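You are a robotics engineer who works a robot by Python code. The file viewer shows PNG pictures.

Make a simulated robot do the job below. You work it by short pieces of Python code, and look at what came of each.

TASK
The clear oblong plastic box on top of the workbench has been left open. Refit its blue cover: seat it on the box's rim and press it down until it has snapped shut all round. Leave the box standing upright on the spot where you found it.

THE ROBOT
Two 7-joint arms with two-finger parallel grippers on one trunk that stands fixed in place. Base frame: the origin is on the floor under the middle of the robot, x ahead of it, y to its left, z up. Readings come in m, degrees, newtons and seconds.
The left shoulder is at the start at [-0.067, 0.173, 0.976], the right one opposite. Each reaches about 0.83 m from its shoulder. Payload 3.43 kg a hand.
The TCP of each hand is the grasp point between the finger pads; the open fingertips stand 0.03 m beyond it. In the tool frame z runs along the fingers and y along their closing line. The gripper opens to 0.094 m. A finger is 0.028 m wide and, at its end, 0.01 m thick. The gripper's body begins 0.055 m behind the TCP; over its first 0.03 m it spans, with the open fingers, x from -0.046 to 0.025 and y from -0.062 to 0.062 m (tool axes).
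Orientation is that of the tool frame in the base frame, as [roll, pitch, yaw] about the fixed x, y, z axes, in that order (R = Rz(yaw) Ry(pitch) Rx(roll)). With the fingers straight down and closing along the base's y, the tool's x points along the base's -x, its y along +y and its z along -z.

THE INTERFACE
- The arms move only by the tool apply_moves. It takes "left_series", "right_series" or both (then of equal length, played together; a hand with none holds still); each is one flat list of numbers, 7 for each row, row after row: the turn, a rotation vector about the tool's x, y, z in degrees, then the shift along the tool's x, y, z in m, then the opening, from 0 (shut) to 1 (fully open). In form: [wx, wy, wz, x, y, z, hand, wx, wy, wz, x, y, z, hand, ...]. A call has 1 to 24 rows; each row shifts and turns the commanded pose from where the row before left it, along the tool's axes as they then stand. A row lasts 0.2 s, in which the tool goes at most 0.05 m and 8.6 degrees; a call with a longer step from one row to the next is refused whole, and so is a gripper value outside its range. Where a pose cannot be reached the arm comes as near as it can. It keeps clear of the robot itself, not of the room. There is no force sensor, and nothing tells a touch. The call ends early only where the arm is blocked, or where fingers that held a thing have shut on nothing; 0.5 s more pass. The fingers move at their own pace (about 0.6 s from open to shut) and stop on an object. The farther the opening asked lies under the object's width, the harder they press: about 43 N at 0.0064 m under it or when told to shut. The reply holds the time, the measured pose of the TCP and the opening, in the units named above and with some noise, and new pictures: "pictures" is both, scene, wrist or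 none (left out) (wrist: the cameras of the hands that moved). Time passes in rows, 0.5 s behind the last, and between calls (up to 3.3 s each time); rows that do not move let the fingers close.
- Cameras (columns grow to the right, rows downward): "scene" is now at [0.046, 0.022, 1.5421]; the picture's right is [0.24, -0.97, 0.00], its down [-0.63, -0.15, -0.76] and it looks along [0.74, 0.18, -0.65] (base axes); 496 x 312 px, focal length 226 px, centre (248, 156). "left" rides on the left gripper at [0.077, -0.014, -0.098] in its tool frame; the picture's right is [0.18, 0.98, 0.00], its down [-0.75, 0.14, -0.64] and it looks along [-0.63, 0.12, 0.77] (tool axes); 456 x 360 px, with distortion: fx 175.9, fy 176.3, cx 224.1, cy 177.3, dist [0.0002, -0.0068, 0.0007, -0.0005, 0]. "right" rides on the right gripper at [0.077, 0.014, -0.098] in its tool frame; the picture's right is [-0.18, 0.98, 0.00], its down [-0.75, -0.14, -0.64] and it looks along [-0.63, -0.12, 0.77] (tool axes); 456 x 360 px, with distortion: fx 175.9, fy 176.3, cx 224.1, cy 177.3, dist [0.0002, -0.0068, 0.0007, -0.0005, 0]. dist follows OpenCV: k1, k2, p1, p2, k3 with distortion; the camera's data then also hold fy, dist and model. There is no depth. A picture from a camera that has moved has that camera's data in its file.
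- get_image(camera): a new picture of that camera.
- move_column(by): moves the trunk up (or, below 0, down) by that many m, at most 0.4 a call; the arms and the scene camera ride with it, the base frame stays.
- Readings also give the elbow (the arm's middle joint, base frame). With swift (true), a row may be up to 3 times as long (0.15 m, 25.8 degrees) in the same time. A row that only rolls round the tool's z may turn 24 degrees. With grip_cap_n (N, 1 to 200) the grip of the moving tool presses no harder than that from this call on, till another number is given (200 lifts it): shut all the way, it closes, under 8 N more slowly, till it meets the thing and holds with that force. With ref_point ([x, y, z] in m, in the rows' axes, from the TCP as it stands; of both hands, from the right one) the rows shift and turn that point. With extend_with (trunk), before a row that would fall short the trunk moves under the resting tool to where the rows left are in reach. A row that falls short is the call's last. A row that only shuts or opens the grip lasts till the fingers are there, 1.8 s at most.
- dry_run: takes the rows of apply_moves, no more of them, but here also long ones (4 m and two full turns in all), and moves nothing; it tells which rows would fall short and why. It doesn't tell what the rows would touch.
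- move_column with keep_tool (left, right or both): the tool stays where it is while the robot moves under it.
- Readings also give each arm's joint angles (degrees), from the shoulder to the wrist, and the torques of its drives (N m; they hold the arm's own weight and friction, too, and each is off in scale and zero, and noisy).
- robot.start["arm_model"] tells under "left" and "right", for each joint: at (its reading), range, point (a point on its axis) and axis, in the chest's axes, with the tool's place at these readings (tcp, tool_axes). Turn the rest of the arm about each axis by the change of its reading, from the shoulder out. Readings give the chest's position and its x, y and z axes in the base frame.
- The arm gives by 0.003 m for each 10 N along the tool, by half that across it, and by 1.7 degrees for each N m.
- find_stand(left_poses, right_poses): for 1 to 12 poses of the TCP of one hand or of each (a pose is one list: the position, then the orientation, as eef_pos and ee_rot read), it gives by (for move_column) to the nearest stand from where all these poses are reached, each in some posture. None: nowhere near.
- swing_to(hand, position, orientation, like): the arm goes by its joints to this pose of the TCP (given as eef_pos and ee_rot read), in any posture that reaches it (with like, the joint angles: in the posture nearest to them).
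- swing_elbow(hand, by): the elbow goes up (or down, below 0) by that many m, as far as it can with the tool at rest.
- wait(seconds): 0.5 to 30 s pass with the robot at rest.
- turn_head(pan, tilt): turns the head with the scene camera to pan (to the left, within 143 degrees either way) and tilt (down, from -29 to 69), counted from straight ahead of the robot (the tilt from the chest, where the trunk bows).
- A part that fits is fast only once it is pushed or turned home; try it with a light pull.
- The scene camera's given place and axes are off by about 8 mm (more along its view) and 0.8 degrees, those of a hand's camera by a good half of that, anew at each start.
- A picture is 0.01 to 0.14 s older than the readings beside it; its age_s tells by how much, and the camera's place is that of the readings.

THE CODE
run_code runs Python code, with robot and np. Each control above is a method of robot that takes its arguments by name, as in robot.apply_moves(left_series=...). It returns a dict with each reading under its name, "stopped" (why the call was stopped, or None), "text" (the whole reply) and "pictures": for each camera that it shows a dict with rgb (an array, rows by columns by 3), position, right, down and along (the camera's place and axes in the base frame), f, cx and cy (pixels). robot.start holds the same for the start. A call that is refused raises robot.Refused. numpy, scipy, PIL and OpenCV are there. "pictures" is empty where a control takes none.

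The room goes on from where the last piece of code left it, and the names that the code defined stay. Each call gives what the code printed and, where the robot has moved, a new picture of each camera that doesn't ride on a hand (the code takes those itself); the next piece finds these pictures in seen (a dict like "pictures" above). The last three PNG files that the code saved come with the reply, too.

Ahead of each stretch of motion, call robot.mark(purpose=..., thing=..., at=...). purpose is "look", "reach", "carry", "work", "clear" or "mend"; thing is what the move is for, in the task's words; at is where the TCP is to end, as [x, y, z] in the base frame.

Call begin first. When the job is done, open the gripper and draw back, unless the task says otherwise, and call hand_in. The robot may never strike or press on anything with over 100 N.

Request:
begin()

```text
The code runs in /workdir/runs/start0.
time_s: 0.0
left_eef_pos: [0.2138, 0.2936, 1.2426]
left_ee_rot: [179.9, 0.0, -180.0]
left_opening: 0.0941
left_joint angles: [43.6, -13.8, 39.3, 64.6, -11.4, 114.6, -11.7]
left_joint torques: [-2.26, -5.79, 1.96, -4.24, 0.04, 0.01, 0.04]
left_elbow: [-0.0383, 0.2331, 1.2909]
right_eef_pos: [0.2971, 0.0123, 1.1156]
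right_ee_rot: [-180.0, -0.1, 180.0]
right_opening: 0.0942
right_joint angles: [-36.3, 18.7, 13.1, 75.0, -24.4, 95.5, 47.0]
right_joint torques: [-3.67, -7.32, 3.49, -5.87, 0.09, 0.06, -0.06]
right_elbow: [0.0853, -0.1928, 1.2606]
trunk travel left (down, up): [-0.254, 0.081]
chest position: [-0.0963, -0.0, 0.9797]
chest axes: [[0.9869, 0.0, -0.1611], [0.0, 1.0, 0.0], [0.1611, 0.0, 0.9869]]
head pan, tilt: [13.7, 40.7]
at 0 s; pictures: scene
```

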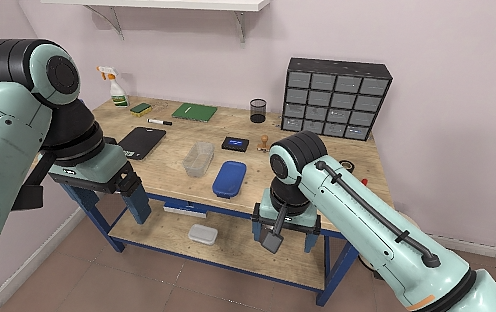

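```python
from PIL import Image
import cv2
print(robot.start.keys())
def save(p,name,scale=1,crop=None):
    im=Image.fromarray(np.asarray(p['rgb']).astype(np.uint8))
    if crop: im=im.crop(crop)
    im=im.resize((int(im.width*scale),int(im.height*scale)),Image.BICUBIC)
    im.save(name)
S=robot.get_image(camera='scene')
print(S.keys())
s0=S['pictures']['scene']
print({k:v for k,v in s0.items() if k!='rgb'})
save(s0,'s.png',7,(160,115,290,215))
L=robot.get_image(camera='left')['pictures']['left']
R=robot.get_image(camera='right')['pictures']['right']
save(L,'l.png',2);save(R,'r.png',2)
print({k:v for k,v in L.items() if k!='rgb'})
print({k:v for k,v in R.items() if k!='rgb'})
print(robot.start['arm_model'])
```

```text
dict_keys(['stopped', 'text', 'time_s', 'left_eef_pos', 'left_ee_rot', 'left_opening', 'left_joint angles', 'left_joint torques', 'left_elbow', 'right_eef_pos', 'right_ee_rot', 'right_opening', 'right_joint angles', 'right_joint torques', 'right_elbow', 'trunk travel left (down, up)', 'chest position', 'chest axes', 'head pan, tilt', 'pictures', 'arm_model'])
dict_keys(['stopped', 'text', 'taken', 'pictures'])
{'position': array([0.046 , 0.022 , 1.5421]), 'right': array([ 0.2377, -0.9713,  0.    ]), 'down': array([-0.6333, -0.155 , -0.7582]), 'along': array([ 0.7365,  0.1802, -0.652 ]), 'f': 225.7, 'cx': 248.0, 'cy': 156.0, 'age_s': 0.041}
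{'position': array([0.1351, 0.2793, 1.3404]), 'right': array([-1.842e-01,  9.829e-01, -1.000e-04]), 'down': array([0.7537, 0.1413, 0.6419]), 'along': array([ 0.6309,  0.1182, -0.7669]), 'f': 175.9, 'cx': 224.1, 'cy': 177.3, 'fy': 176.3, 'dist': array([ 0.0002, -0.0068,  0.0007, -0.0005,  0.    ]), 'model': 'radial', 'age_s': 0.016}
{'position': array([0.221 , 0.026 , 1.2141]), 'right': array([ 0.1838,  0.9829, -0.0012]), 'down': array([ 0.7539, -0.1402,  0.6419]), 'along': array([ 0.6308, -0.1189, -0.7668]), 'f': 175.9, 'cx': 224.1, 'cy': 177.3, 'fy': 176.3, 'dist': array([ 0.0002, -0.0068,  0.0007, -0.0005,  0.    ]), 'model': 'radial', 'age_s': 0.02}
{'left': {'at': [43.61, -13.77, 39.31, 64.57, -11.35, 114.56, -11.7], 'range': [[-129.0, 129.0], [-84.0, 118.0], [-147.0, 147.0], [2.0, 147.0], [-164.0, 164.0], [-115.0, 115.0], [-172.0, 172.0]], 'point': [[0.03, 0.1192, -0.1485], [0.03, 0.1734, 0.0], [0.0133, 0.1907, 0.0937], [0.0093, 0.2353, 0.3177], [0.0661, 0.2568, 0.3992], [0.2304, 0.2942, 0.5112], [0.2417, 0.2941, 0.4421]], 'axis': [[0.0, 0.3429, 0.9394], [-0.6898, 0.6801, -0.2483], [0.1723, -0.1788, -0.9687], [-0.0883, 0.9766, -0.196], [-0.812, -0.1845, -0.5537], [-0.2001, 0.9792, -0.0329], [-0.1612, 0.0002, 0.9869]], 'slides': [False, False, False, False, False, False, False], 'tcp': [0.2635, 0.2941, 0.3089], 'tool_axes': [[-0.9869, 0.0, -0.1612], [0.0, 1.0, -0.0002], [0.1612, -0.0002, -0.9869]]}, 'right': {'at': [-36.34, 18.75, 13.06, 75.03, -24.36, 95.48, 46.97], 'range': [[-129.0, 129.0], [-84.0, 118.0], [-147.0, 147.0], [2.0, 147.0], [-164.0, 164.0], [-115.0, 115.0], [-172.0, 172.0]], 'point': [[0.03, -0.1192, -0.1485], [0.03, -0.1734, 0.0], [0.055, -0.1875, 0.0924], [0.1351, -0.1923, 0.3063], [0.2008, -0.1353, 0.3588], [0.3334, 0.0118, 0.4001], [0.3447, 0.0119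, 0.331]], 'axis': [[0.0, 0.3429, -0.9394], [-0.5926, 0.7566, 0.2762], [0.2589, -0.1458, 0.9549], [-0.7497, 0.593, 0.2938], [0.6553, 0.7273, 0.204], [-0.7212, 0.6827, -0.1176], [0.1612, 0.0003, -0.9869]], 'slides': [False, False, False, False, False, False, False], 'tcp': [0.3664, 0.0119, 0.1978], 'tool_axes': [[-0.9869, 0.0005, -0.1612], [0.0004, 1.0, 0.0003], [0.1612, 0.0003, -0.9869]]}}
at 0 s; pictures: s.png, l.png, r.png
```

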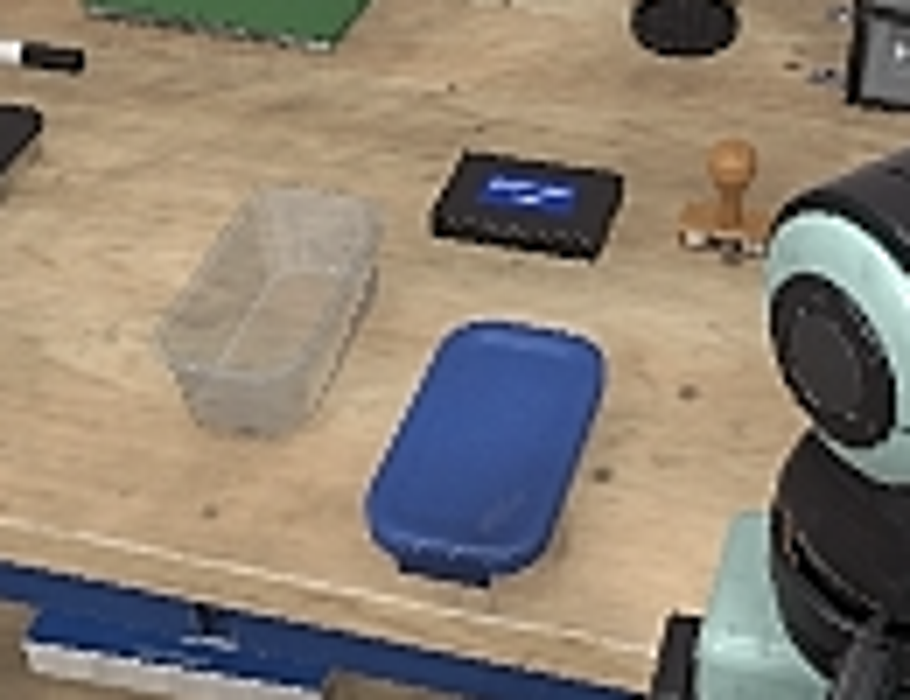

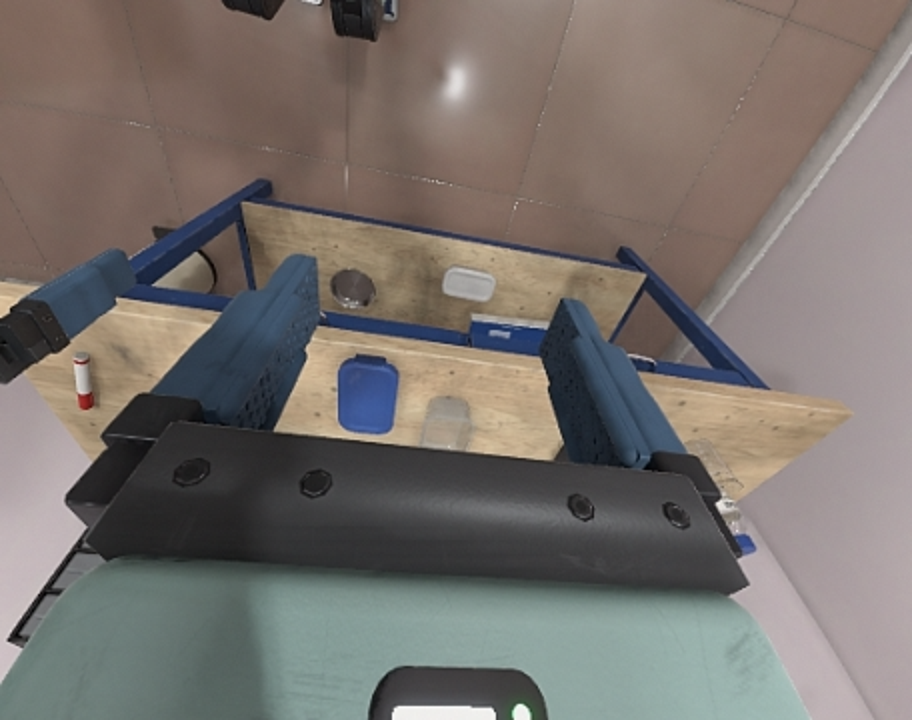

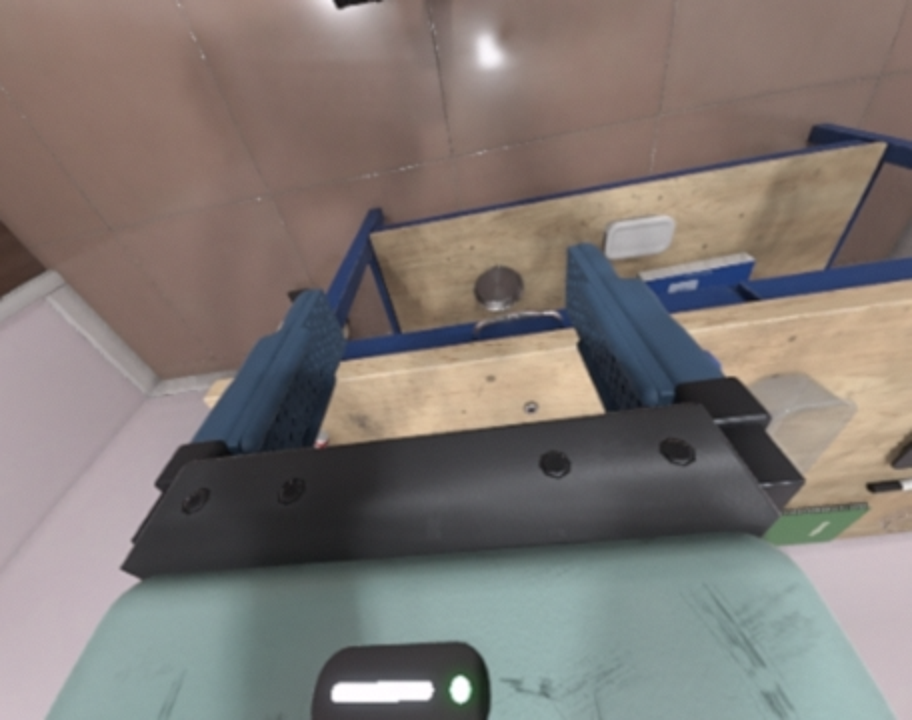

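```python
def grab(cam,n=6):
    ps=[robot.get_image(camera=cam)['pictures'][cam] for _ in range(n)]
    p=dict(ps[-1]); p['rgb']=np.mean([np.asarray(q['rgb'],float) for q in ps],0)
    for k in ['position','right','down','along']: p[k]=np.mean([q[k] for q in ps],0)
    return p
def ray(p,u,v):
    if 'dist' in p:
        K=np.array([[p['f'],0,p['cx']],[0,p.get('fy',p['f']),p['cy']],[0,0,1]])
        x,y=cv2.undistortPoints(np.array([[[u,v]]],float),K,np.array(p['dist'],float))[0,0]
    else:
        x=(u-p['cx'])/p['f'];y=(v-p['cy'])/p['f']
    d=p['along']+x*p['right']+y*p['down']
    return np.array(p['position']),d/np.linalg.norm(d)
def proj(p,P):
    P=np.atleast_2d(P)-p['position']
    c=np.stack([P@p['right'],P@p['down'],P@p['along']],1)
    K=np.array([[p['f'],0,p['cx']],[0,p.get('fy',p['f']),p['cy']],[0,0,1]])
    d=np.array(p.get('dist',np.zeros(5)),float)
    return cv2.projectPoints(c,np.zeros(3),np.zeros(3),K,d)[0][:,0]
def onz(p,u,v,z):
    o,d=ray(p,u,v); return o+d*(z-o[2])/d[2]
def tri(obs):
    A=np.zeros((3,3));b=np.zeros(3)
    rs=[ray(*o) for o in obs]
    for o,d in rs:
        M=np.eye(3)-np.outer(d,d);A+=M;b+=M@o
    X=np.linalg.solve(A,b)
    return X,[np.linalg.norm(np.cross(X-o,d)) for o,d in rs]
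s0=grab('scene');L0=grab('left');R0=grab('right')
save(s0,'s.png',10,(170,130,260,210))
save(L0,'l.png',10,(160,165,250,235))
save(R0,'r.png',8,(340,160,450,250))
np.set_printoptions(precision=4,suppress=True)
```

```text
at 0 s; pictures: s.png, l.png, r.png
```

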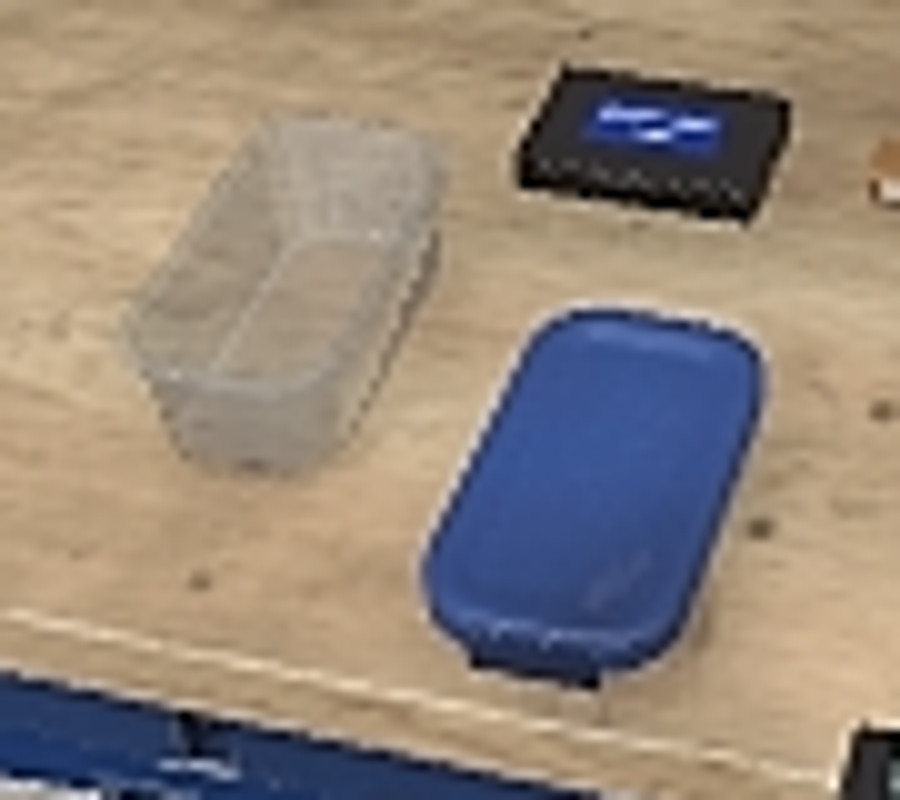

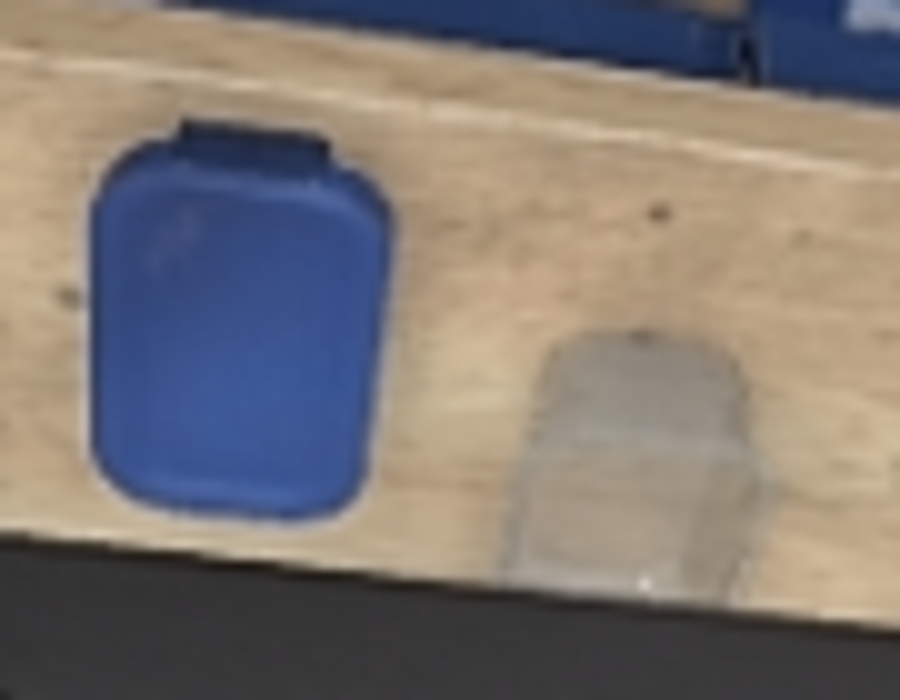

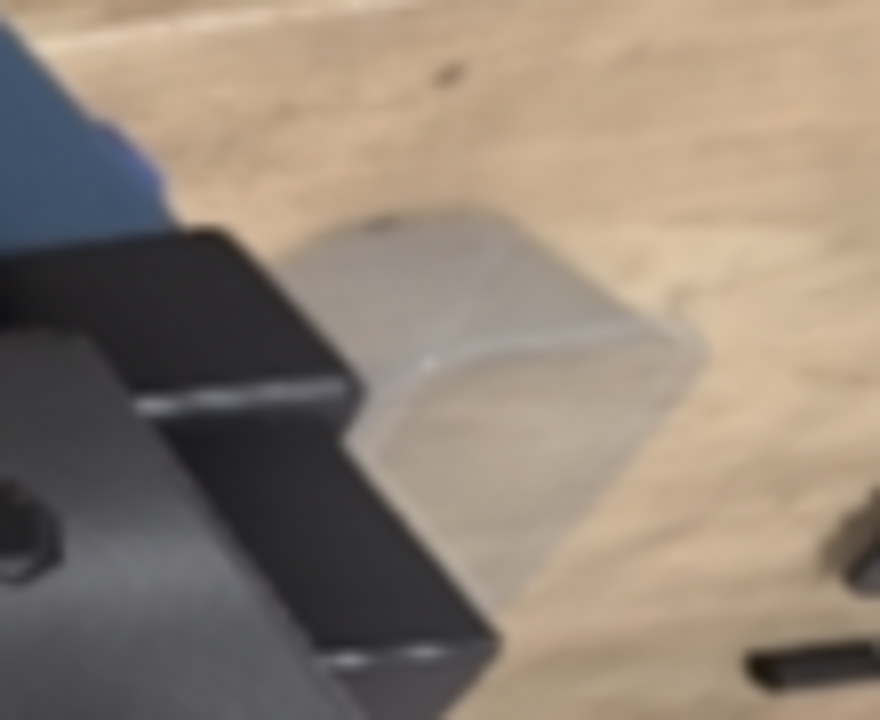

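```python
cs=lambda X,Y:(s0,170+X/10-.5,130+Y/10-.5)
cl=lambda X,Y:(L0,160+X/10-.5,165+Y/10-.5)
cr=lambda X,Y:(R0,340+X/8-.5,160+Y/8-.5)
for n,o in dict(A=[cs(200,580),cl(657,212),cr(448,73)],A2=[cl(657,212),cr(448,73)],A3=[cs(200,580),cl(657,212)],B=[cs(760,527),cl(68,296)],C=[cs(253,466),cl(641,337),cr(380,224)],
   tab1=[cs(470,665),cl(332,140)],tab2=[cs(598,688),cl(182,120)]).items():
    print(n,*tri(o))
for z in (0.82,0.85,0.88):
    print(z)
    for X,Y in [(470,665),(598,688),(425,580),(520,360),(600,310),(720,325),(765,390),(690,620)]:
        print(onz(*cs(X,Y),z))
```

```text
A [0.5283 0.3597 0.9064] [np.float64(0.00846293670916494), np.float64(0.0031505627531679303), np.float64(0.007136249244277686)]
A2 [0.523  0.3564 0.9063] [np.float64(0.0033137376657554275), np.float64(0.0033137376657554453)]
A3 [0.5217 0.356  0.9198] [np.float64(0.004868880203550864), np.float64(0.00486888020355074)]
B [0.5959 0.1657 0.9198] [np.float64(0.004210800720421479), np.float64(0.004210800720421435)]
C [0.5903 0.3662 0.904 ] [np.float64(0.007736114241238521), np.float64(0.003438055613642903), np.float64(0.006987254956529992)]
tab1 [0.5099 0.2488 0.9188] [np.float64(0.0038028825527016853), np.float64(0.0038028825527015577)]
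tab2 [0.5102 0.2021 0.9192] [np.float64(0.0040294656128514236), np.float64(0.004029465612851487)]
0.82
[0.5888 0.2867 0.82  ]
[0.5899 0.2326 0.82  ]
[0.6274 0.3207 0.82  ]
[0.766  0.3258 0.82  ]
[0.8084 0.2999 0.82  ]
[0.8118 0.2412 0.82  ]
[0.7736 0.2095 0.82  ]
[0.6329 0.2062 0.82  ]
0.85
[0.5662 0.2757 0.85  ]
[0.5673 0.2239 0.85  ]
[0.6033 0.3083 0.85  ]
[0.7361 0.3132 0.85  ]
[0.7768 0.2883 0.85  ]
[0.78   0.2321 0.85  ]
[0.7434 0.2017 0.85  ]
[0.6085 0.1985 0.85  ]
0.88
[0.5437 0.2647 0.88  ]
[0.5447 0.2151 0.88  ]
[0.5791 0.2959 0.88  ]
[0.7062 0.3005 0.88  ]
[0.7451 0.2768 0.88  ]
[0.7482 0.223  0.88  ]
[0.7132 0.1939 0.88  ]
[0.5842 0.1909 0.88  ]
at 0 s; pictures: none, as the robot has not moved
```

```python
from PIL import ImageDraw
def ortho(p,z,xr,yr,res=0.0004,grid=0.02):
    xs=np.arange(xr[1],xr[0],-res);ys=np.arange(yr[1],yr[0],-res)
    Y,X=np.meshgrid(ys,xs)
    P=np.stack([X.ravel(),Y.ravel(),np.full(X.size,z)],1)
    uv=proj(p,P).reshape(X.shape+(2,)).astype(np.float32)
    im=cv2.remap(np.asarray(p['rgb'],np.float32),uv[...,0],uv[...,1],cv2.INTER_CUBIC)
    im=Image.fromarray(np.clip(im,0,255).astype(np.uint8));d=ImageDraw.Draw(im)
    if grid:
        gx=np.arange(np.ceil(xr[0]/grid)*grid,xr[1],grid);gy=np.arange(np.ceil(yr[0]/grid)*grid,yr[1],grid)
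        for x in gx:
            d.text((2,(xr[1]-x)/res-5),'%.2f'%x,fill=(255,0,0))
            for y in gy:
                a,b=(yr[1]-y)/res,(xr[1]-x)/res
                d.line([a-2,b,a+2,b],fill=(255,0,0));d.line([a,b-2,a,b+2],fill=(255,0,0))
        for y in gy: d.text(((yr[1]-y)/res-10,2),'%.2f'%y,fill=(255,0,0))
    return im
ortho(s0,0.92,(0.44,0.80),(0.12,0.48)).save('a.png')
ortho(L0,0.92,(0.44,0.80),(0.12,0.48)).save('b.png')
save(s0,'c.png',2.5)
```

```text
at 0 s; pictures: a.png, b.png, c.png
```

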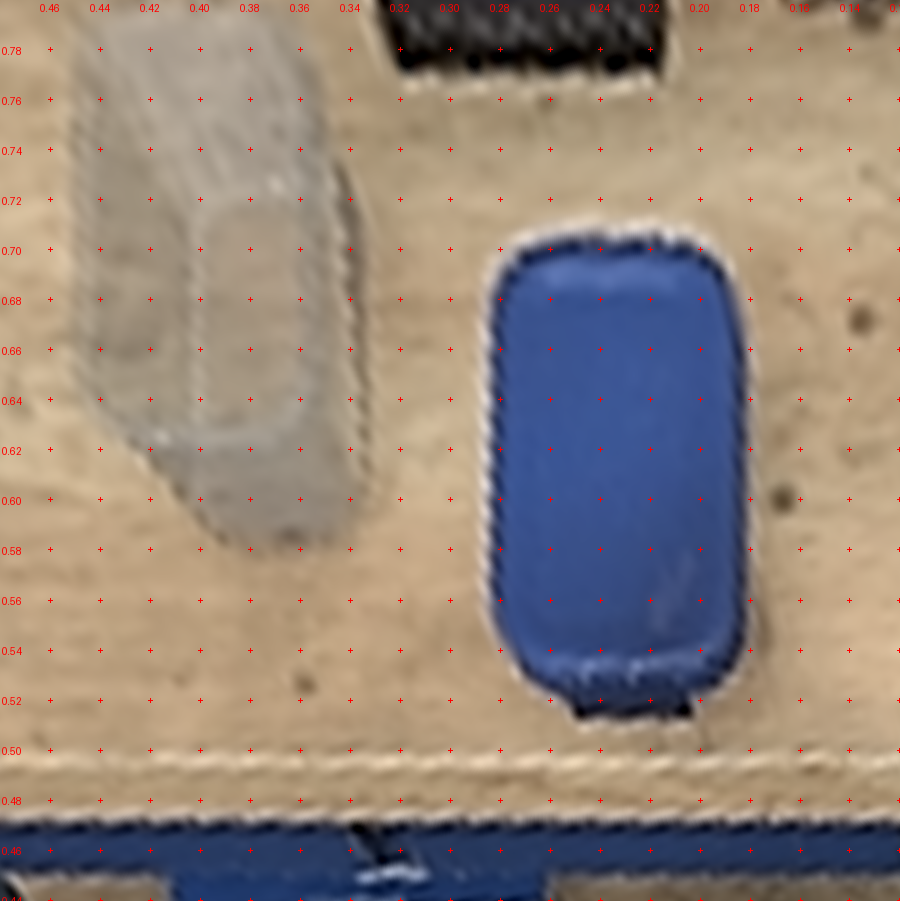

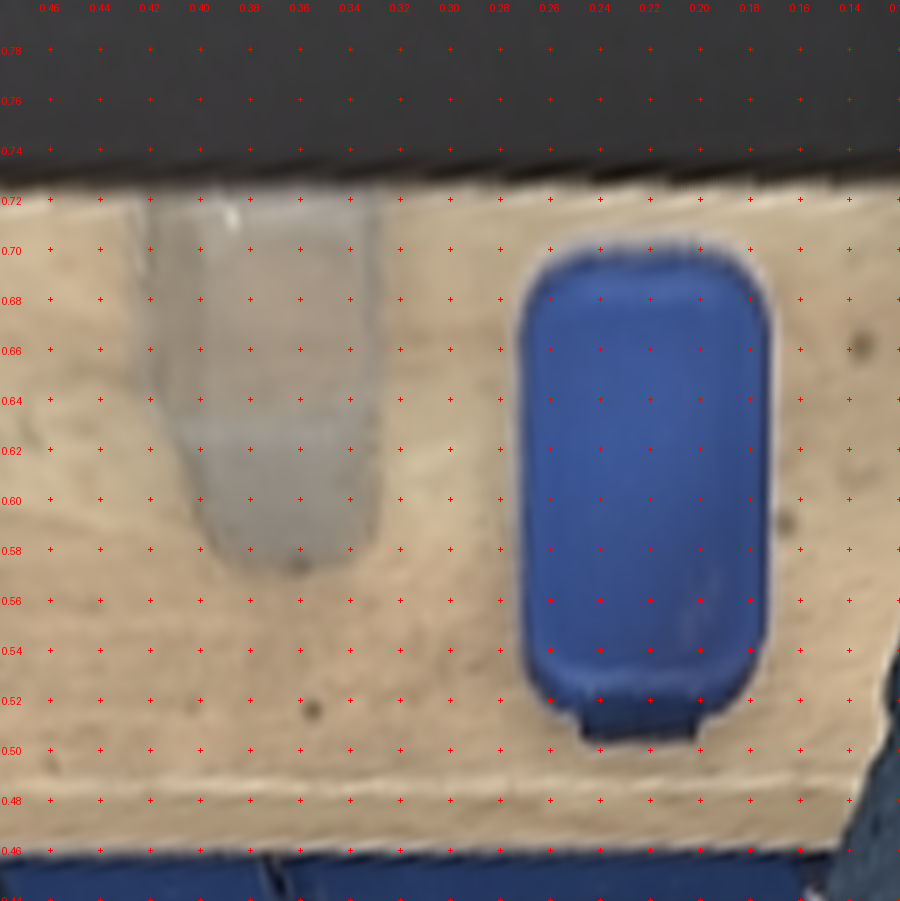

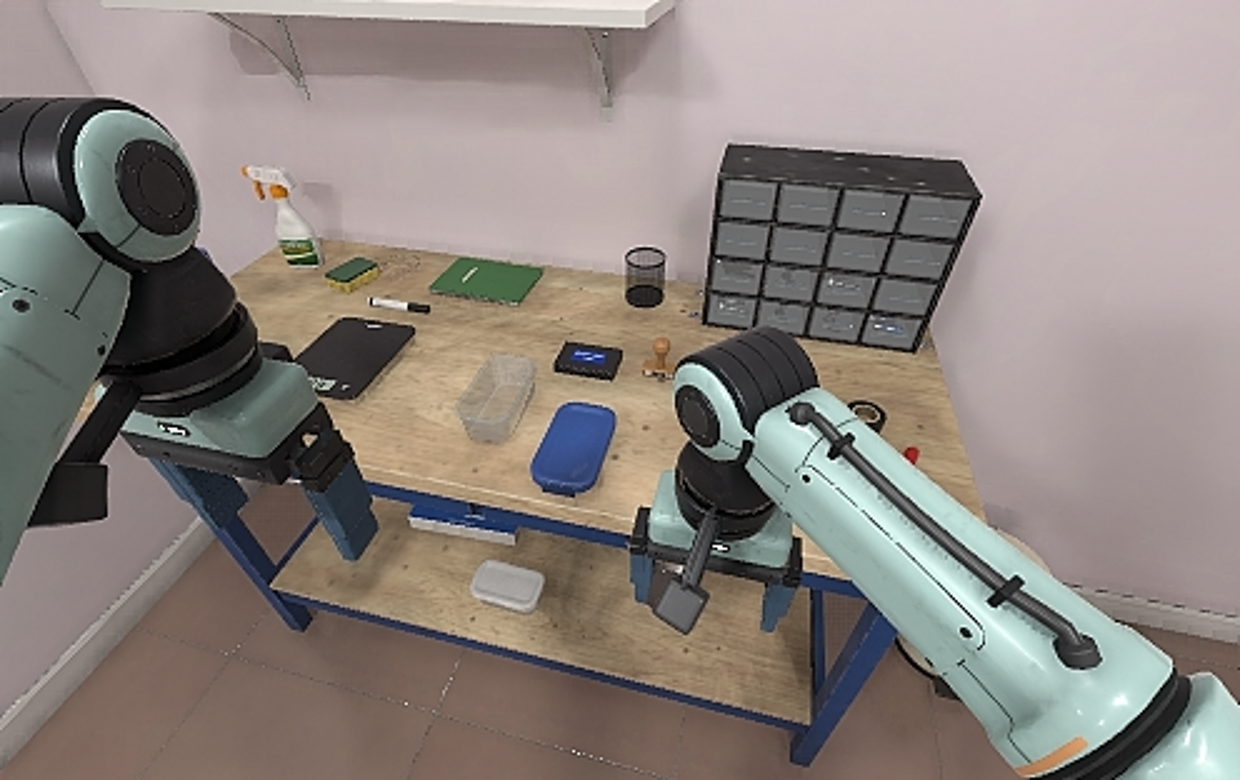

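```python
from scipy.spatial.transform import Rotation as Rot
def Rm(rpy): return Rot.from_euler('xyz',rpy,degrees=True).as_matrix()
def rpy(R): return Rot.from_matrix(R).as_euler('xyz',degrees=True)
Rdown=Rm([180,0,180])
def Rt(tilt,yaw=0): # fingers lean forward by tilt
    return Rot.from_euler('z',yaw,degrees=True).as_matrix()@Rot.from_euler('y',-tilt,degrees=True).as_matrix()@Rdown
print(Rt(30))
for t in (0,15,30,45,60,90):
  for nm,P in (('lid',[0.60,0.225,0.945]),('box',[0.65,0.365,0.99]),('boxup',[0.65,0.365,1.04])):
    r=robot.find_stand(left_poses=[P+list(rpy(Rt(t)))])
    r2=robot.find_stand(right_poses=[P+list(rpy(Rt(t)))])
    print(t,nm,r['text'][:200].replace('\n',' '),'|',r2['text'][:100].replace('\n',' '))
```

```text
[[-0.866  0.     0.5  ]
 [ 0.     1.     0.   ]
 [-0.5    0.    -0.866]]
0 lid by: None | by: None
0 box by: None | by: None
0 boxup by: None | by: None
15 lid by: None | by: None
15 box by: None | by: None
15 boxup by: None | by: None
30 lid by: 0.0 | by: None
30 box by: None | by: None
30 boxup by: None | by: None
45 lid by: 0.0 | by: None
45 box by: None | by: None
45 boxup by: None | by: None
60 lid by: 0.0 | by: None
60 box by: 0.0 | by: None
60 boxup by: None | by: None
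solution.py:74: UserWarning: Gimbal lock detected. Setting third angle to zero since it is not possible to uniquely determine all angles.
90 lid by: 0.0 | by: None
90 box by: 0.0 | by: None
90 boxup by: 0.0 | by: None
at 0 s; pictures: scene
```

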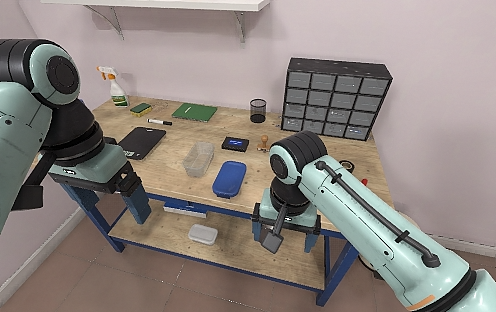

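```python
import warnings; warnings.filterwarnings('ignore')
print(r)
def maxx(y,z,R,hand='left'):
    lo,hi=0.3,0.9;by=None
    for _ in range(7):
        m=(lo+hi)/2
        r=robot.find_stand(**{hand+'_poses':[[m,y,z]+list(rpy(R))]})
        if r['by'] is None: hi=m
        else: lo=m;by=r['by']
    return round(lo,3),by
for t in (0,30,45,60,75,89):
    print(t,'lid',maxx(0.225,0.94,Rt(t)),'box',maxx(0.365,0.99,Rt(t)),'box yaw15',maxx(0.365,0.99,Rt(t,15)),'R lid',maxx(0.2,0.94,Rt(t,25),'right'))
```

```text
{'stopped': None, 'text': 'by: 0.0', 'by': 0.0, 'pictures': {}}
0 lid (0.497, 0.0) box (0.445, 0.0) box yaw15 (0.445, 0.0) R lid (0.361, 0.0)
30 lid (0.605, 0.0) box (0.562, 0.0) box yaw15 (0.567, 0.0) R lid (0.497, 0.0)
45 lid (0.656, 0.0) box (0.614, 0.0) box yaw15 (0.619, 0.0) R lid (0.553, 0.0)
60 lid (0.694, 0.0) box (0.656, 0.0) box yaw15 (0.666, 0.0) R lid (0.6, 0.0)
75 lid (0.717, 0.0) box (0.684, 0.0) box yaw15 (0.694, 0.0) R lid (0.628, 0.0)
89 lid (0.727, 0.0) box (0.698, 0.0) box yaw15 (0.703, 0.0) R lid (0.633, 0.0)
at 0 s; pictures: scene
```

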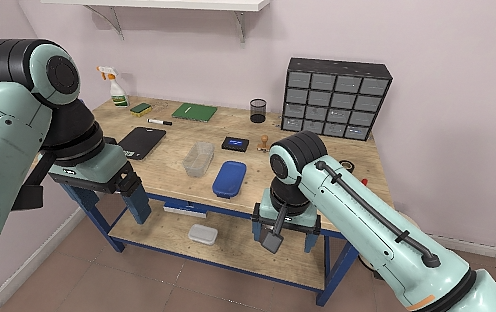

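```python
ims=[ortho(p,0.91,(0.42,1.1),(-0.45,1.1),res=0.0012,grid=0.1) for p in (s0,L0,R0)]
for i,im in enumerate(ims): im.save('o%d.png'%i)
AM=robot.start['arm_model']
def fk(q,st,hand='left',full=False):
    m=AM[hand];T=np.eye(4);pts=[]
    for i in range(7):
        a=np.array(m['axis'][i]);a=a/np.linalg.norm(a);p=np.array(m['point'][i])
        pts.append((T@np.r_[p,1])[:3])
        R=Rot.from_rotvec(a*np.radians(q[i]-m['at'][i])).as_matrix()
        Ti=np.eye(4);Ti[:3,:3]=R;Ti[:3,3]=p-R@p;T=T@Ti
    C=np.array(st['chest axes']).T;c=np.array(st['chest position'])
    P=C@(T@np.r_[m['tcp'],1])[:3]+c;R=C@T[:3,:3]@np.array(m['tool_axes']).T
    if full: return P,R,np.array([C@p+c for p in pts])
    return P,R
st=robot.start
P,R,pts=fk(st['left_joint angles'],st,full=True);print(P,rpy(R));print(pts)
for q4 in (2,10,20,30,40):
    q=list(st['left_joint angles']);q[3]=q4
    pts=fk(q,st,full=True)[2];print(q4,np.linalg.norm(pts[5]-pts[1]))
```

```text
[0.2132 0.2941 1.2421] [ 179.9586   -0.05   -179.979 ]
[[-0.0906  0.1192  0.8283]
 [-0.0667  0.1734  0.9749]
 [-0.0681  0.1907  1.07  ]
 [-0.0361  0.2352  1.2918]
 [ 0.0331  0.2567  1.3631]
 [ 0.2133  0.294   1.4471]
 [ 0.2133  0.294   1.3771]]
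2 0.6210523736621473
10 0.6237454628592101
20 0.622845038310566
30 0.617211856455149
40 0.6068889945975736
at 0 s; pictures: o0.png, o1.png, o2.png
```

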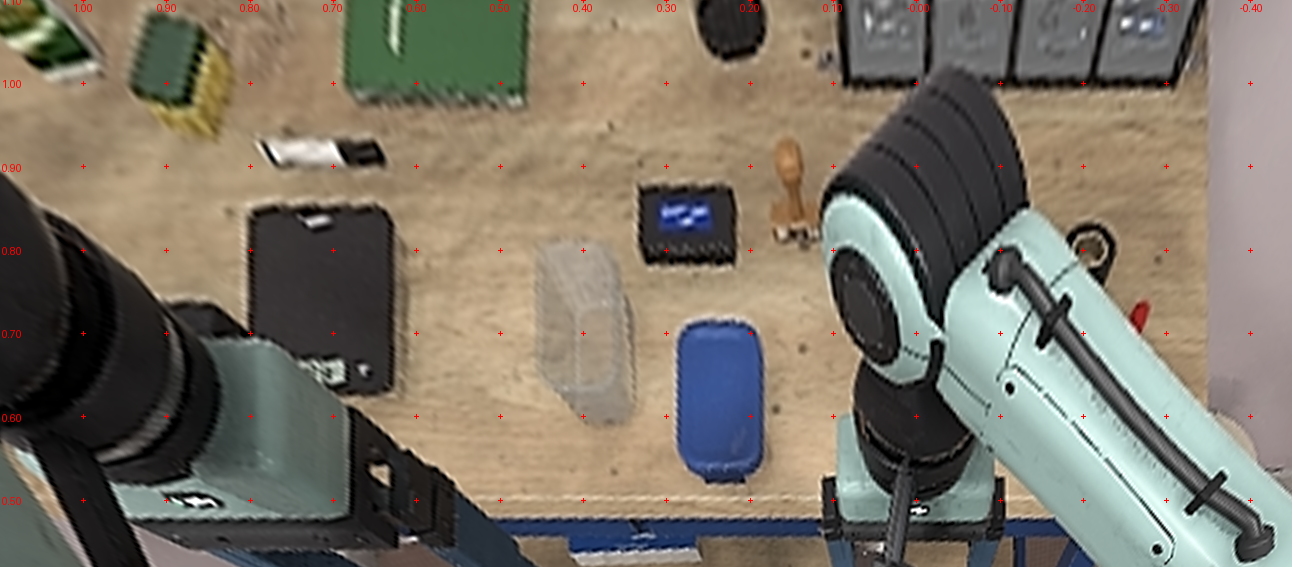

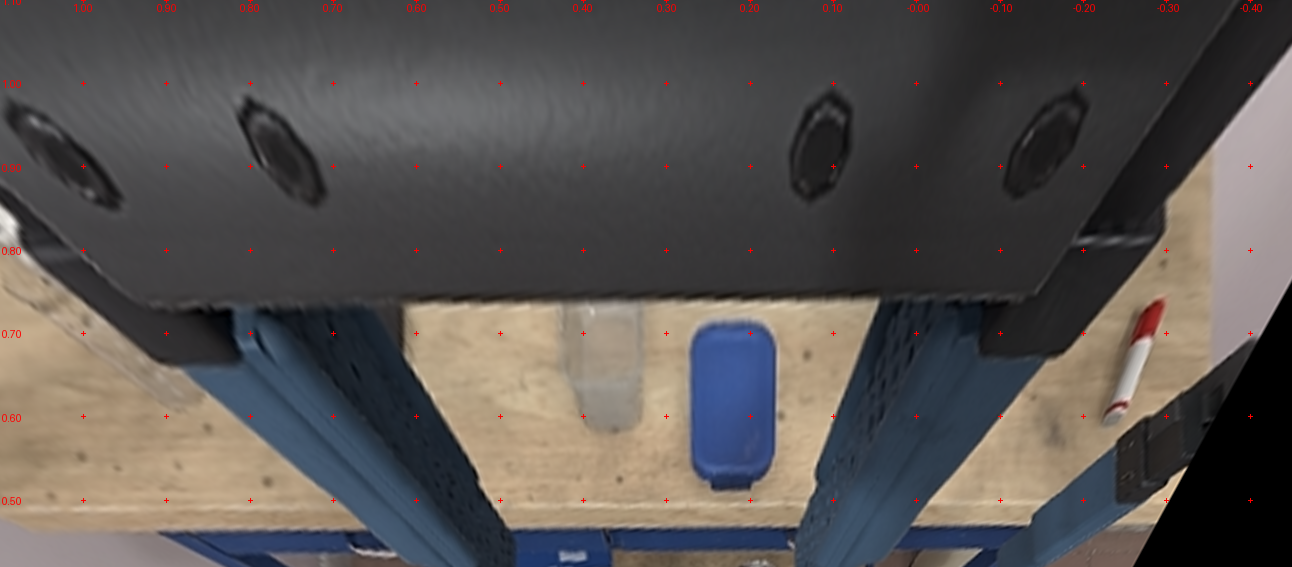

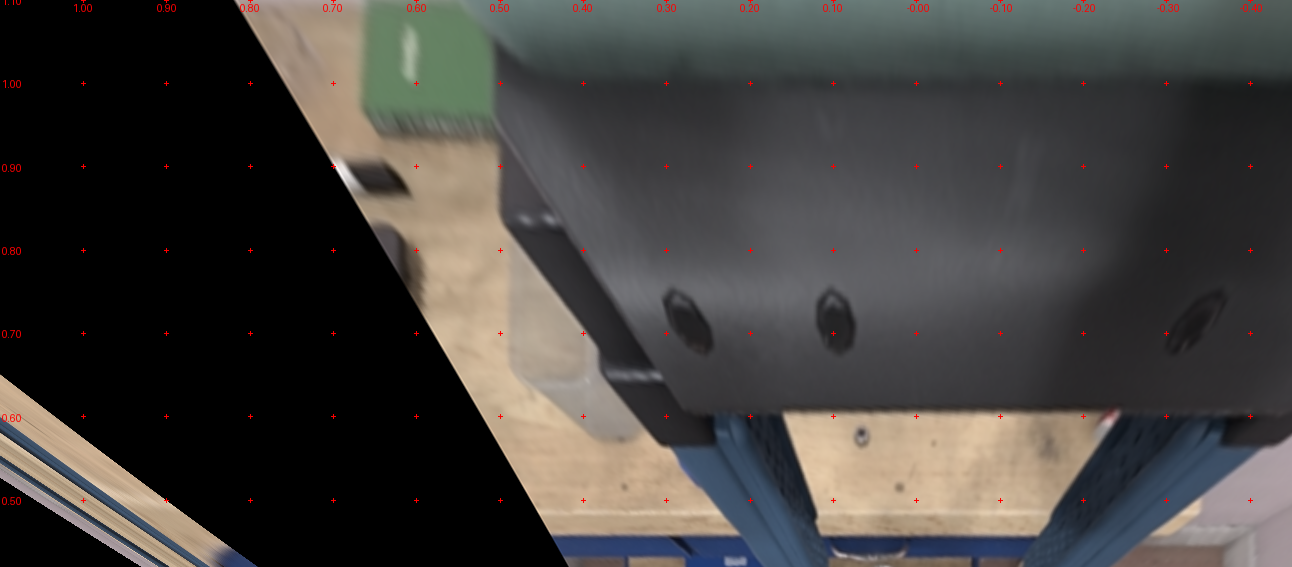

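```python
from scipy.spatial.transform import Slerp
from scipy.interpolate import PchipInterpolator, CubicSpline
state=dict(robot.start)
def pose(st=None,h='left'):
    st=st or state
    return np.array(st[h+'_eef_pos']),Rm(st[h+'_ee_rot'])
cmd=list(pose())
def rows_from(P0,R0,poses):
    rows=[]
    for P,R,g in poses:
        rows+= list(Rot.from_matrix(R0.T@R).as_rotvec(degrees=True))+list(R0.T@(np.array(P)-P0))+[g]
        P0,R0=np.array(P),R
    return [float(x) for x in rows]
def line(P0,R0_,P1,R1,g,n=None,v=0.03,w=6.0,g0=None,ease=True):
    P1=np.array(P1,float)
    ang=np.degrees(Rot.from_matrix(R0_.T@R1).magnitude())
    if n is None: n=max(1,int(np.ceil(max(np.linalg.norm(P1-P0)/v,ang/w))))
    sl=Slerp([0,1],Rot.from_matrix([R0_,R1]));out=[]
    for i in range(1,n+1):
        t=i/n
        s=0.5*t+0.5*(3*t*t-2*t**3) if ease else t
        s=min(s,1)
        out.append((P0+(P1-P0)*s,sl(s).as_matrix(),g if g0 is None else g0+(g-g0)*t))
    return out
def brief(r):
    print('stopped',r['stopped'],'t',r['time_s'],'pos',r['left_eef_pos'],'rot',r['left_ee_rot'],'open',r['left_opening'])
    print('  q',r['left_joint angles'],'tau',r['left_joint torques'],'elbow',r['left_elbow'],'chest',r['chest position'])
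def play(poses,**kw):
    global state,cmd
    r=robot.apply_moves(left_series=rows_from(cmd[0],cmd[1],poses),**kw)
    state=r;cmd=[np.array(poses[-1][0]),poses[-1][1]]
    brief(r);P,R=pose()
    print('  err',P-cmd[0],Rot.from_matrix(R@cmd[1].T).as_rotvec(degrees=True))
    return r
def dry(poses):
    print(robot.dry_run(left_series=rows_from(cmd[0],cmd[1],poses))['text'])
ps=line(*cmd,[0.46,0.235,1.04],Rt(35),1)
print(len(ps));dry(ps)
```

```text
11
every row is in reach
at 0 s; pictures: scene
```

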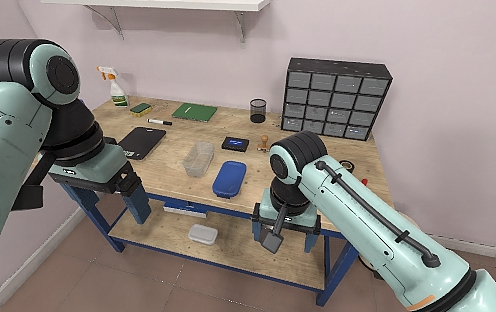

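```python
T=[0.50,0.235,1.06]
robot.mark(purpose='reach',thing='blue cover',at=T)
r=play(line(*cmd,T,Rt(45),1))
L1=grab('left');st1=dict(state)
def saveflip(p,name,scale=2,crop=None):
    im=Image.fromarray(np.clip(p['rgb'],0,255).astype(np.uint8))
    if crop: im=im.crop(crop)
    im.resize((int(im.width*scale),int(im.height*scale)),Image.BICUBIC).rotate(180).save(name)
save(L1,'a.png',2.5)
ortho(L1,0.91,(0.44,0.80),(0.12,0.48)).save('b.png')
print({k:v for k,v in L1.items() if k!='rgb'})
```

```text
stopped None t 3.0 pos [0.4991, 0.2331, 1.0604] rot [-179.7, 45.0, -179.7] open 0.0941
  q [31.8, 11.1, 45.2, 91.7, -50.8, 35.0, 29.5] tau [-4.55, -12.16, 4.98, -5.11, -0.22, -0.85, 0.06] elbow [0.0657, 0.3028, 1.242] chest [-0.0964, -0.0, 0.9797]
  err [-0.0009 -0.0019  0.0004] [-0.2121 -0.0006  0.0879]
{'position': array([0.3741, 0.2195, 1.0741]), 'right': array([-0.1305,  0.9825, -0.1329]), 'down': array([0.079 , 0.144 , 0.9864]), 'along': array([ 0.9883,  0.1182, -0.0964]), 'f': 175.9, 'cx': 224.1, 'cy': 177.3, 'fy': 176.3, 'dist': array([ 0.0002, -0.0068,  0.0007, -0.0005,  0.    ]), 'model': 'radial', 'age_s': 0.041}
at 3 s; pictures: scene, a.png, b.png
```

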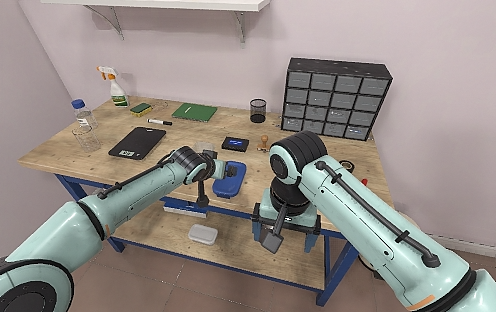

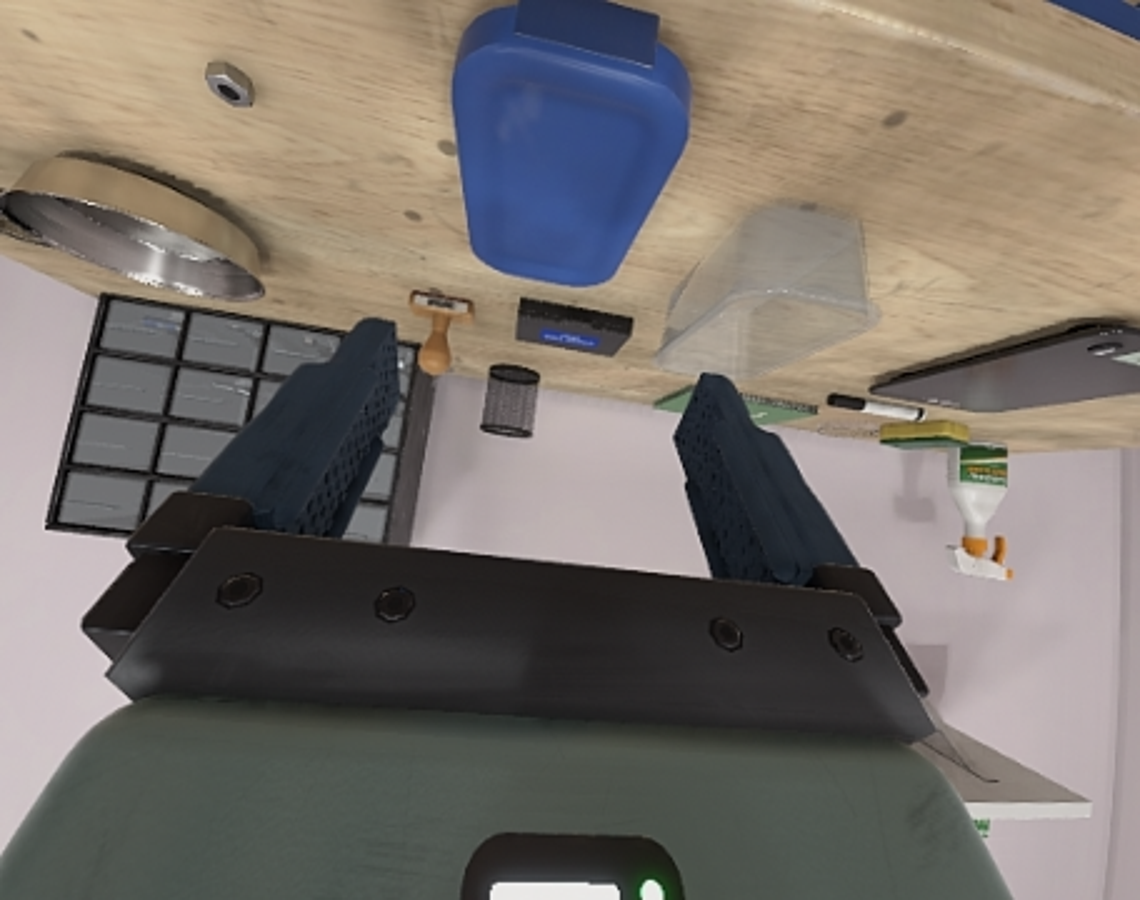

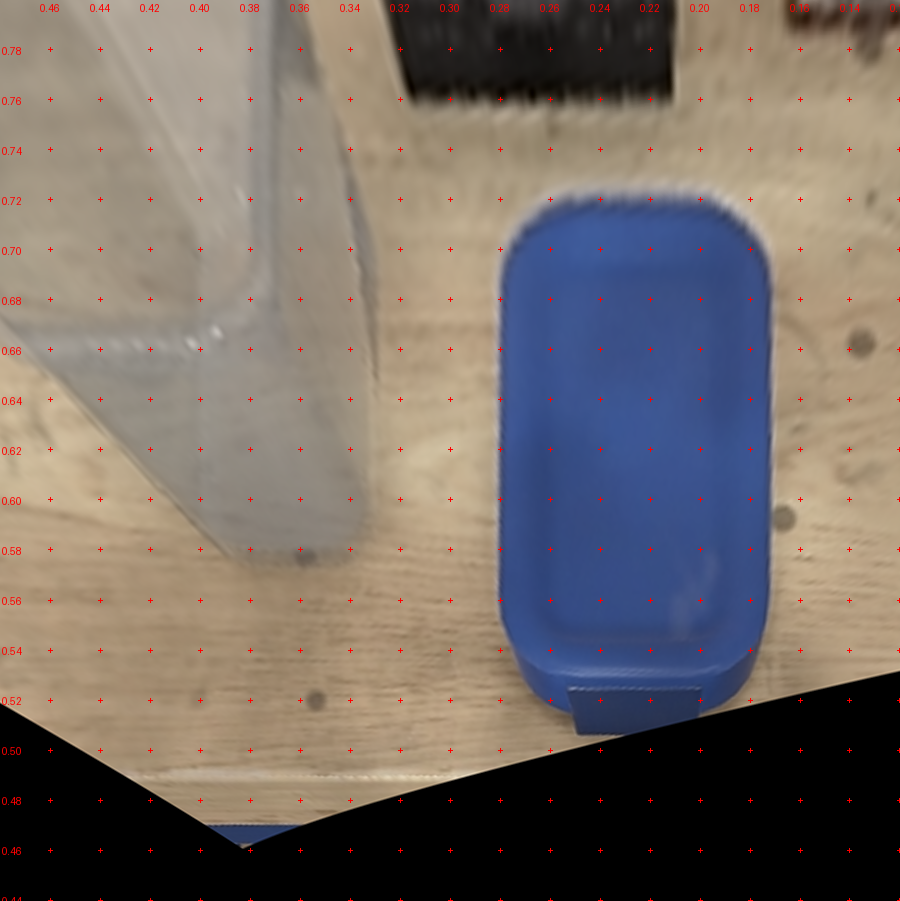

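```python
def enh(p,name,scale,crop,gain=1,gamma=1):
    a=np.clip(p['rgb'],0,255)[crop[1]:crop[3],crop[0]:crop[2]].astype(np.float32)
    a=cv2.resize(a,None,fx=scale,fy=scale,interpolation=cv2.INTER_CUBIC)
    m=a.mean((0,1));a=(a-m)*gain+m
    a=255*(np.clip(a,0,255)/255)**gamma
    Image.fromarray(a.astype(np.uint8)).save(name)
enh(L1,'a.png',8,(160,0,290,125),1,0.7)
enh(L1,'b.png',10,(255,70,360,160),2.2)
s1=grab('scene')
def blob(p,u,v,r=4):
    g=np.asarray(p['rgb'],float).mean(2)
    for _ in range(3):
        u0,v0=int(round(u)),int(round(v))
        w=g[v0-r:v0+r+1,u0-r:u0+r+1];bg=np.median(np.r_[w[0],w[-1],w[:,0],w[:,-1]])
        d=np.clip(bg-w,0,None);d=np.clip(d-0.3*d.max(),0,None)
        V,U=np.mgrid[v0-r:v0+r+1,u0-r:u0+r+1]
        u,v=(U*d).sum()/d.sum(),(V*d).sum()/d.sum()
    return u,v
knots={'A':(0.520,0.353),'B':(0.593,0.167),'C':(0.577,0.358),'D':(0.662,0.135)}
KO={}
for k,(x,y) in knots.items():
    o=[]
    for nm,p,rr,zz in (('L0',L0,2,0.917),('L1',L1,5,0.91)):
        u,v=proj(p,[x,y,zz])[0]
        if k=='B' and nm=='L1': u,v=447/2.5-.5,147.5/2.5-.5
        elif k=='B': u,v=166.3,194.1
        elif k=='C' and nm=='L0': u,v=223.6,198.2
        elif k=='C': pass
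        else: u,v=blob(p,u,v,rr)
        o.append((p,u,v));KO[k,nm]=(u,v)
    print(k,*tri(o))
```

```text
A [0.525  0.3572 0.9071] [np.float64(0.0017969879914581342), np.float64(0.0017969879914584341)]
B [0.6371 0.1546 0.8762] [np.float64(0.001005042721938851), np.float64(0.0010050427219389167)]
C [0.586  0.3627 0.9054] [np.float64(0.002105223978845691), np.float64(0.0021052239788457074)]
D [0.7024 0.124  0.8872] [np.float64(0.00010745315806405498), np.float64(0.00010745315806410876)]
at 3 s; pictures: a.png, b.png
```

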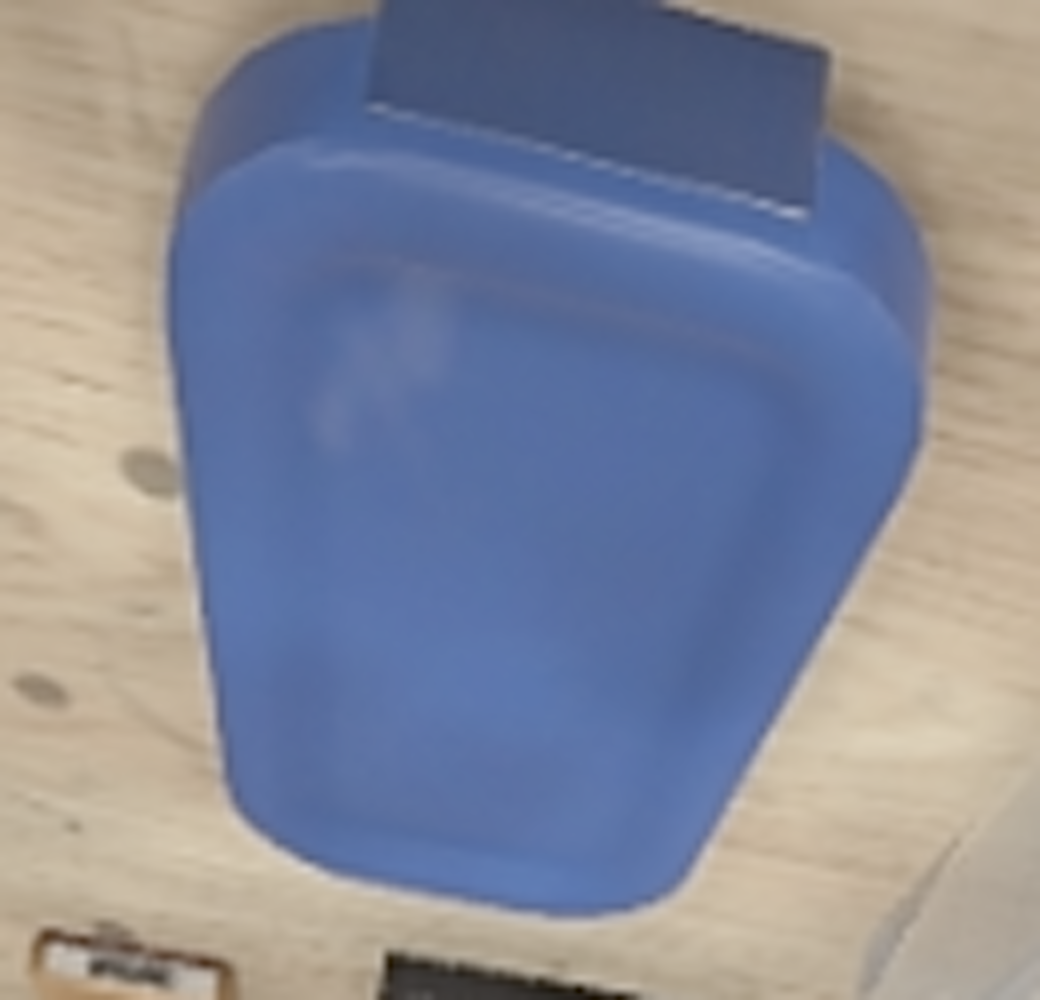

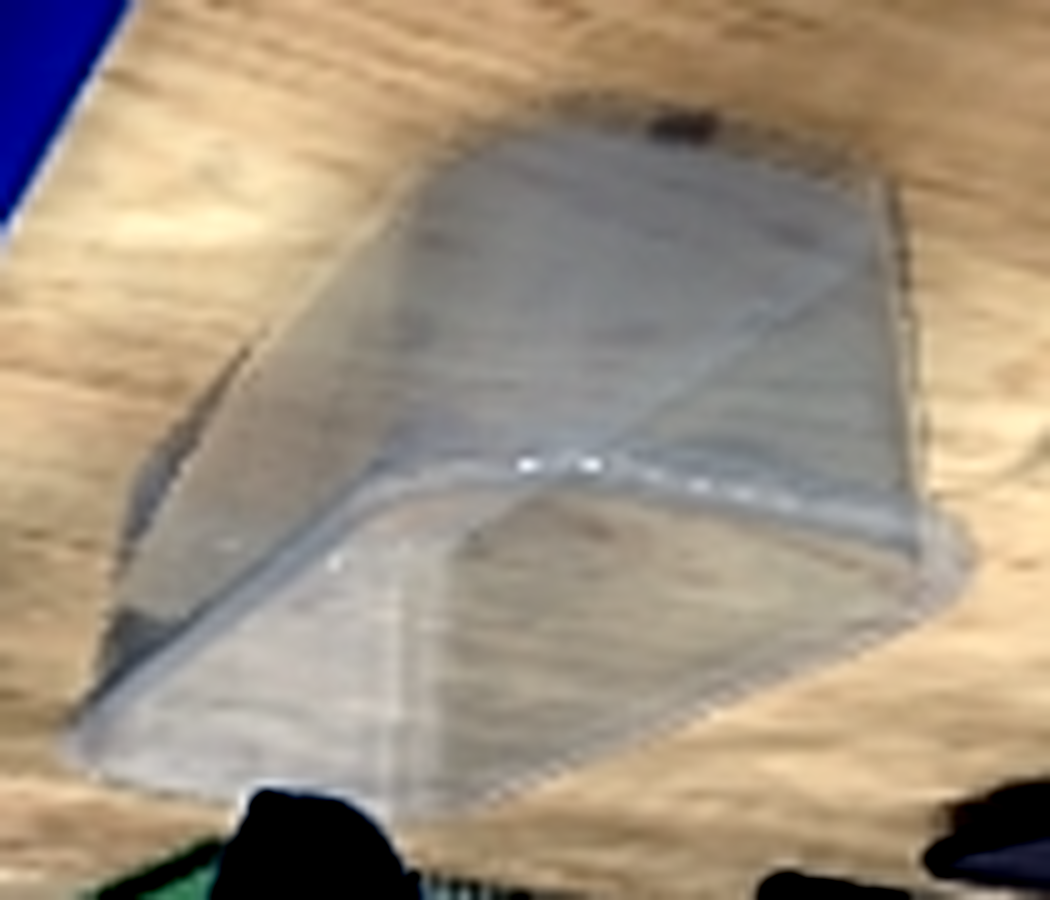

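```python
from PIL import ImageEnhance
for i,p in enumerate((s1,L0,L1)):
    ImageEnhance.Contrast(ortho(p,0.908,(0.44,0.82),(-0.1,0.65),res=0.0006,grid=0.05)).enhance(1.5).save('o%d.png'%i)
```

```text
at 3 s; pictures: o0.png, o1.png, o2.png
```

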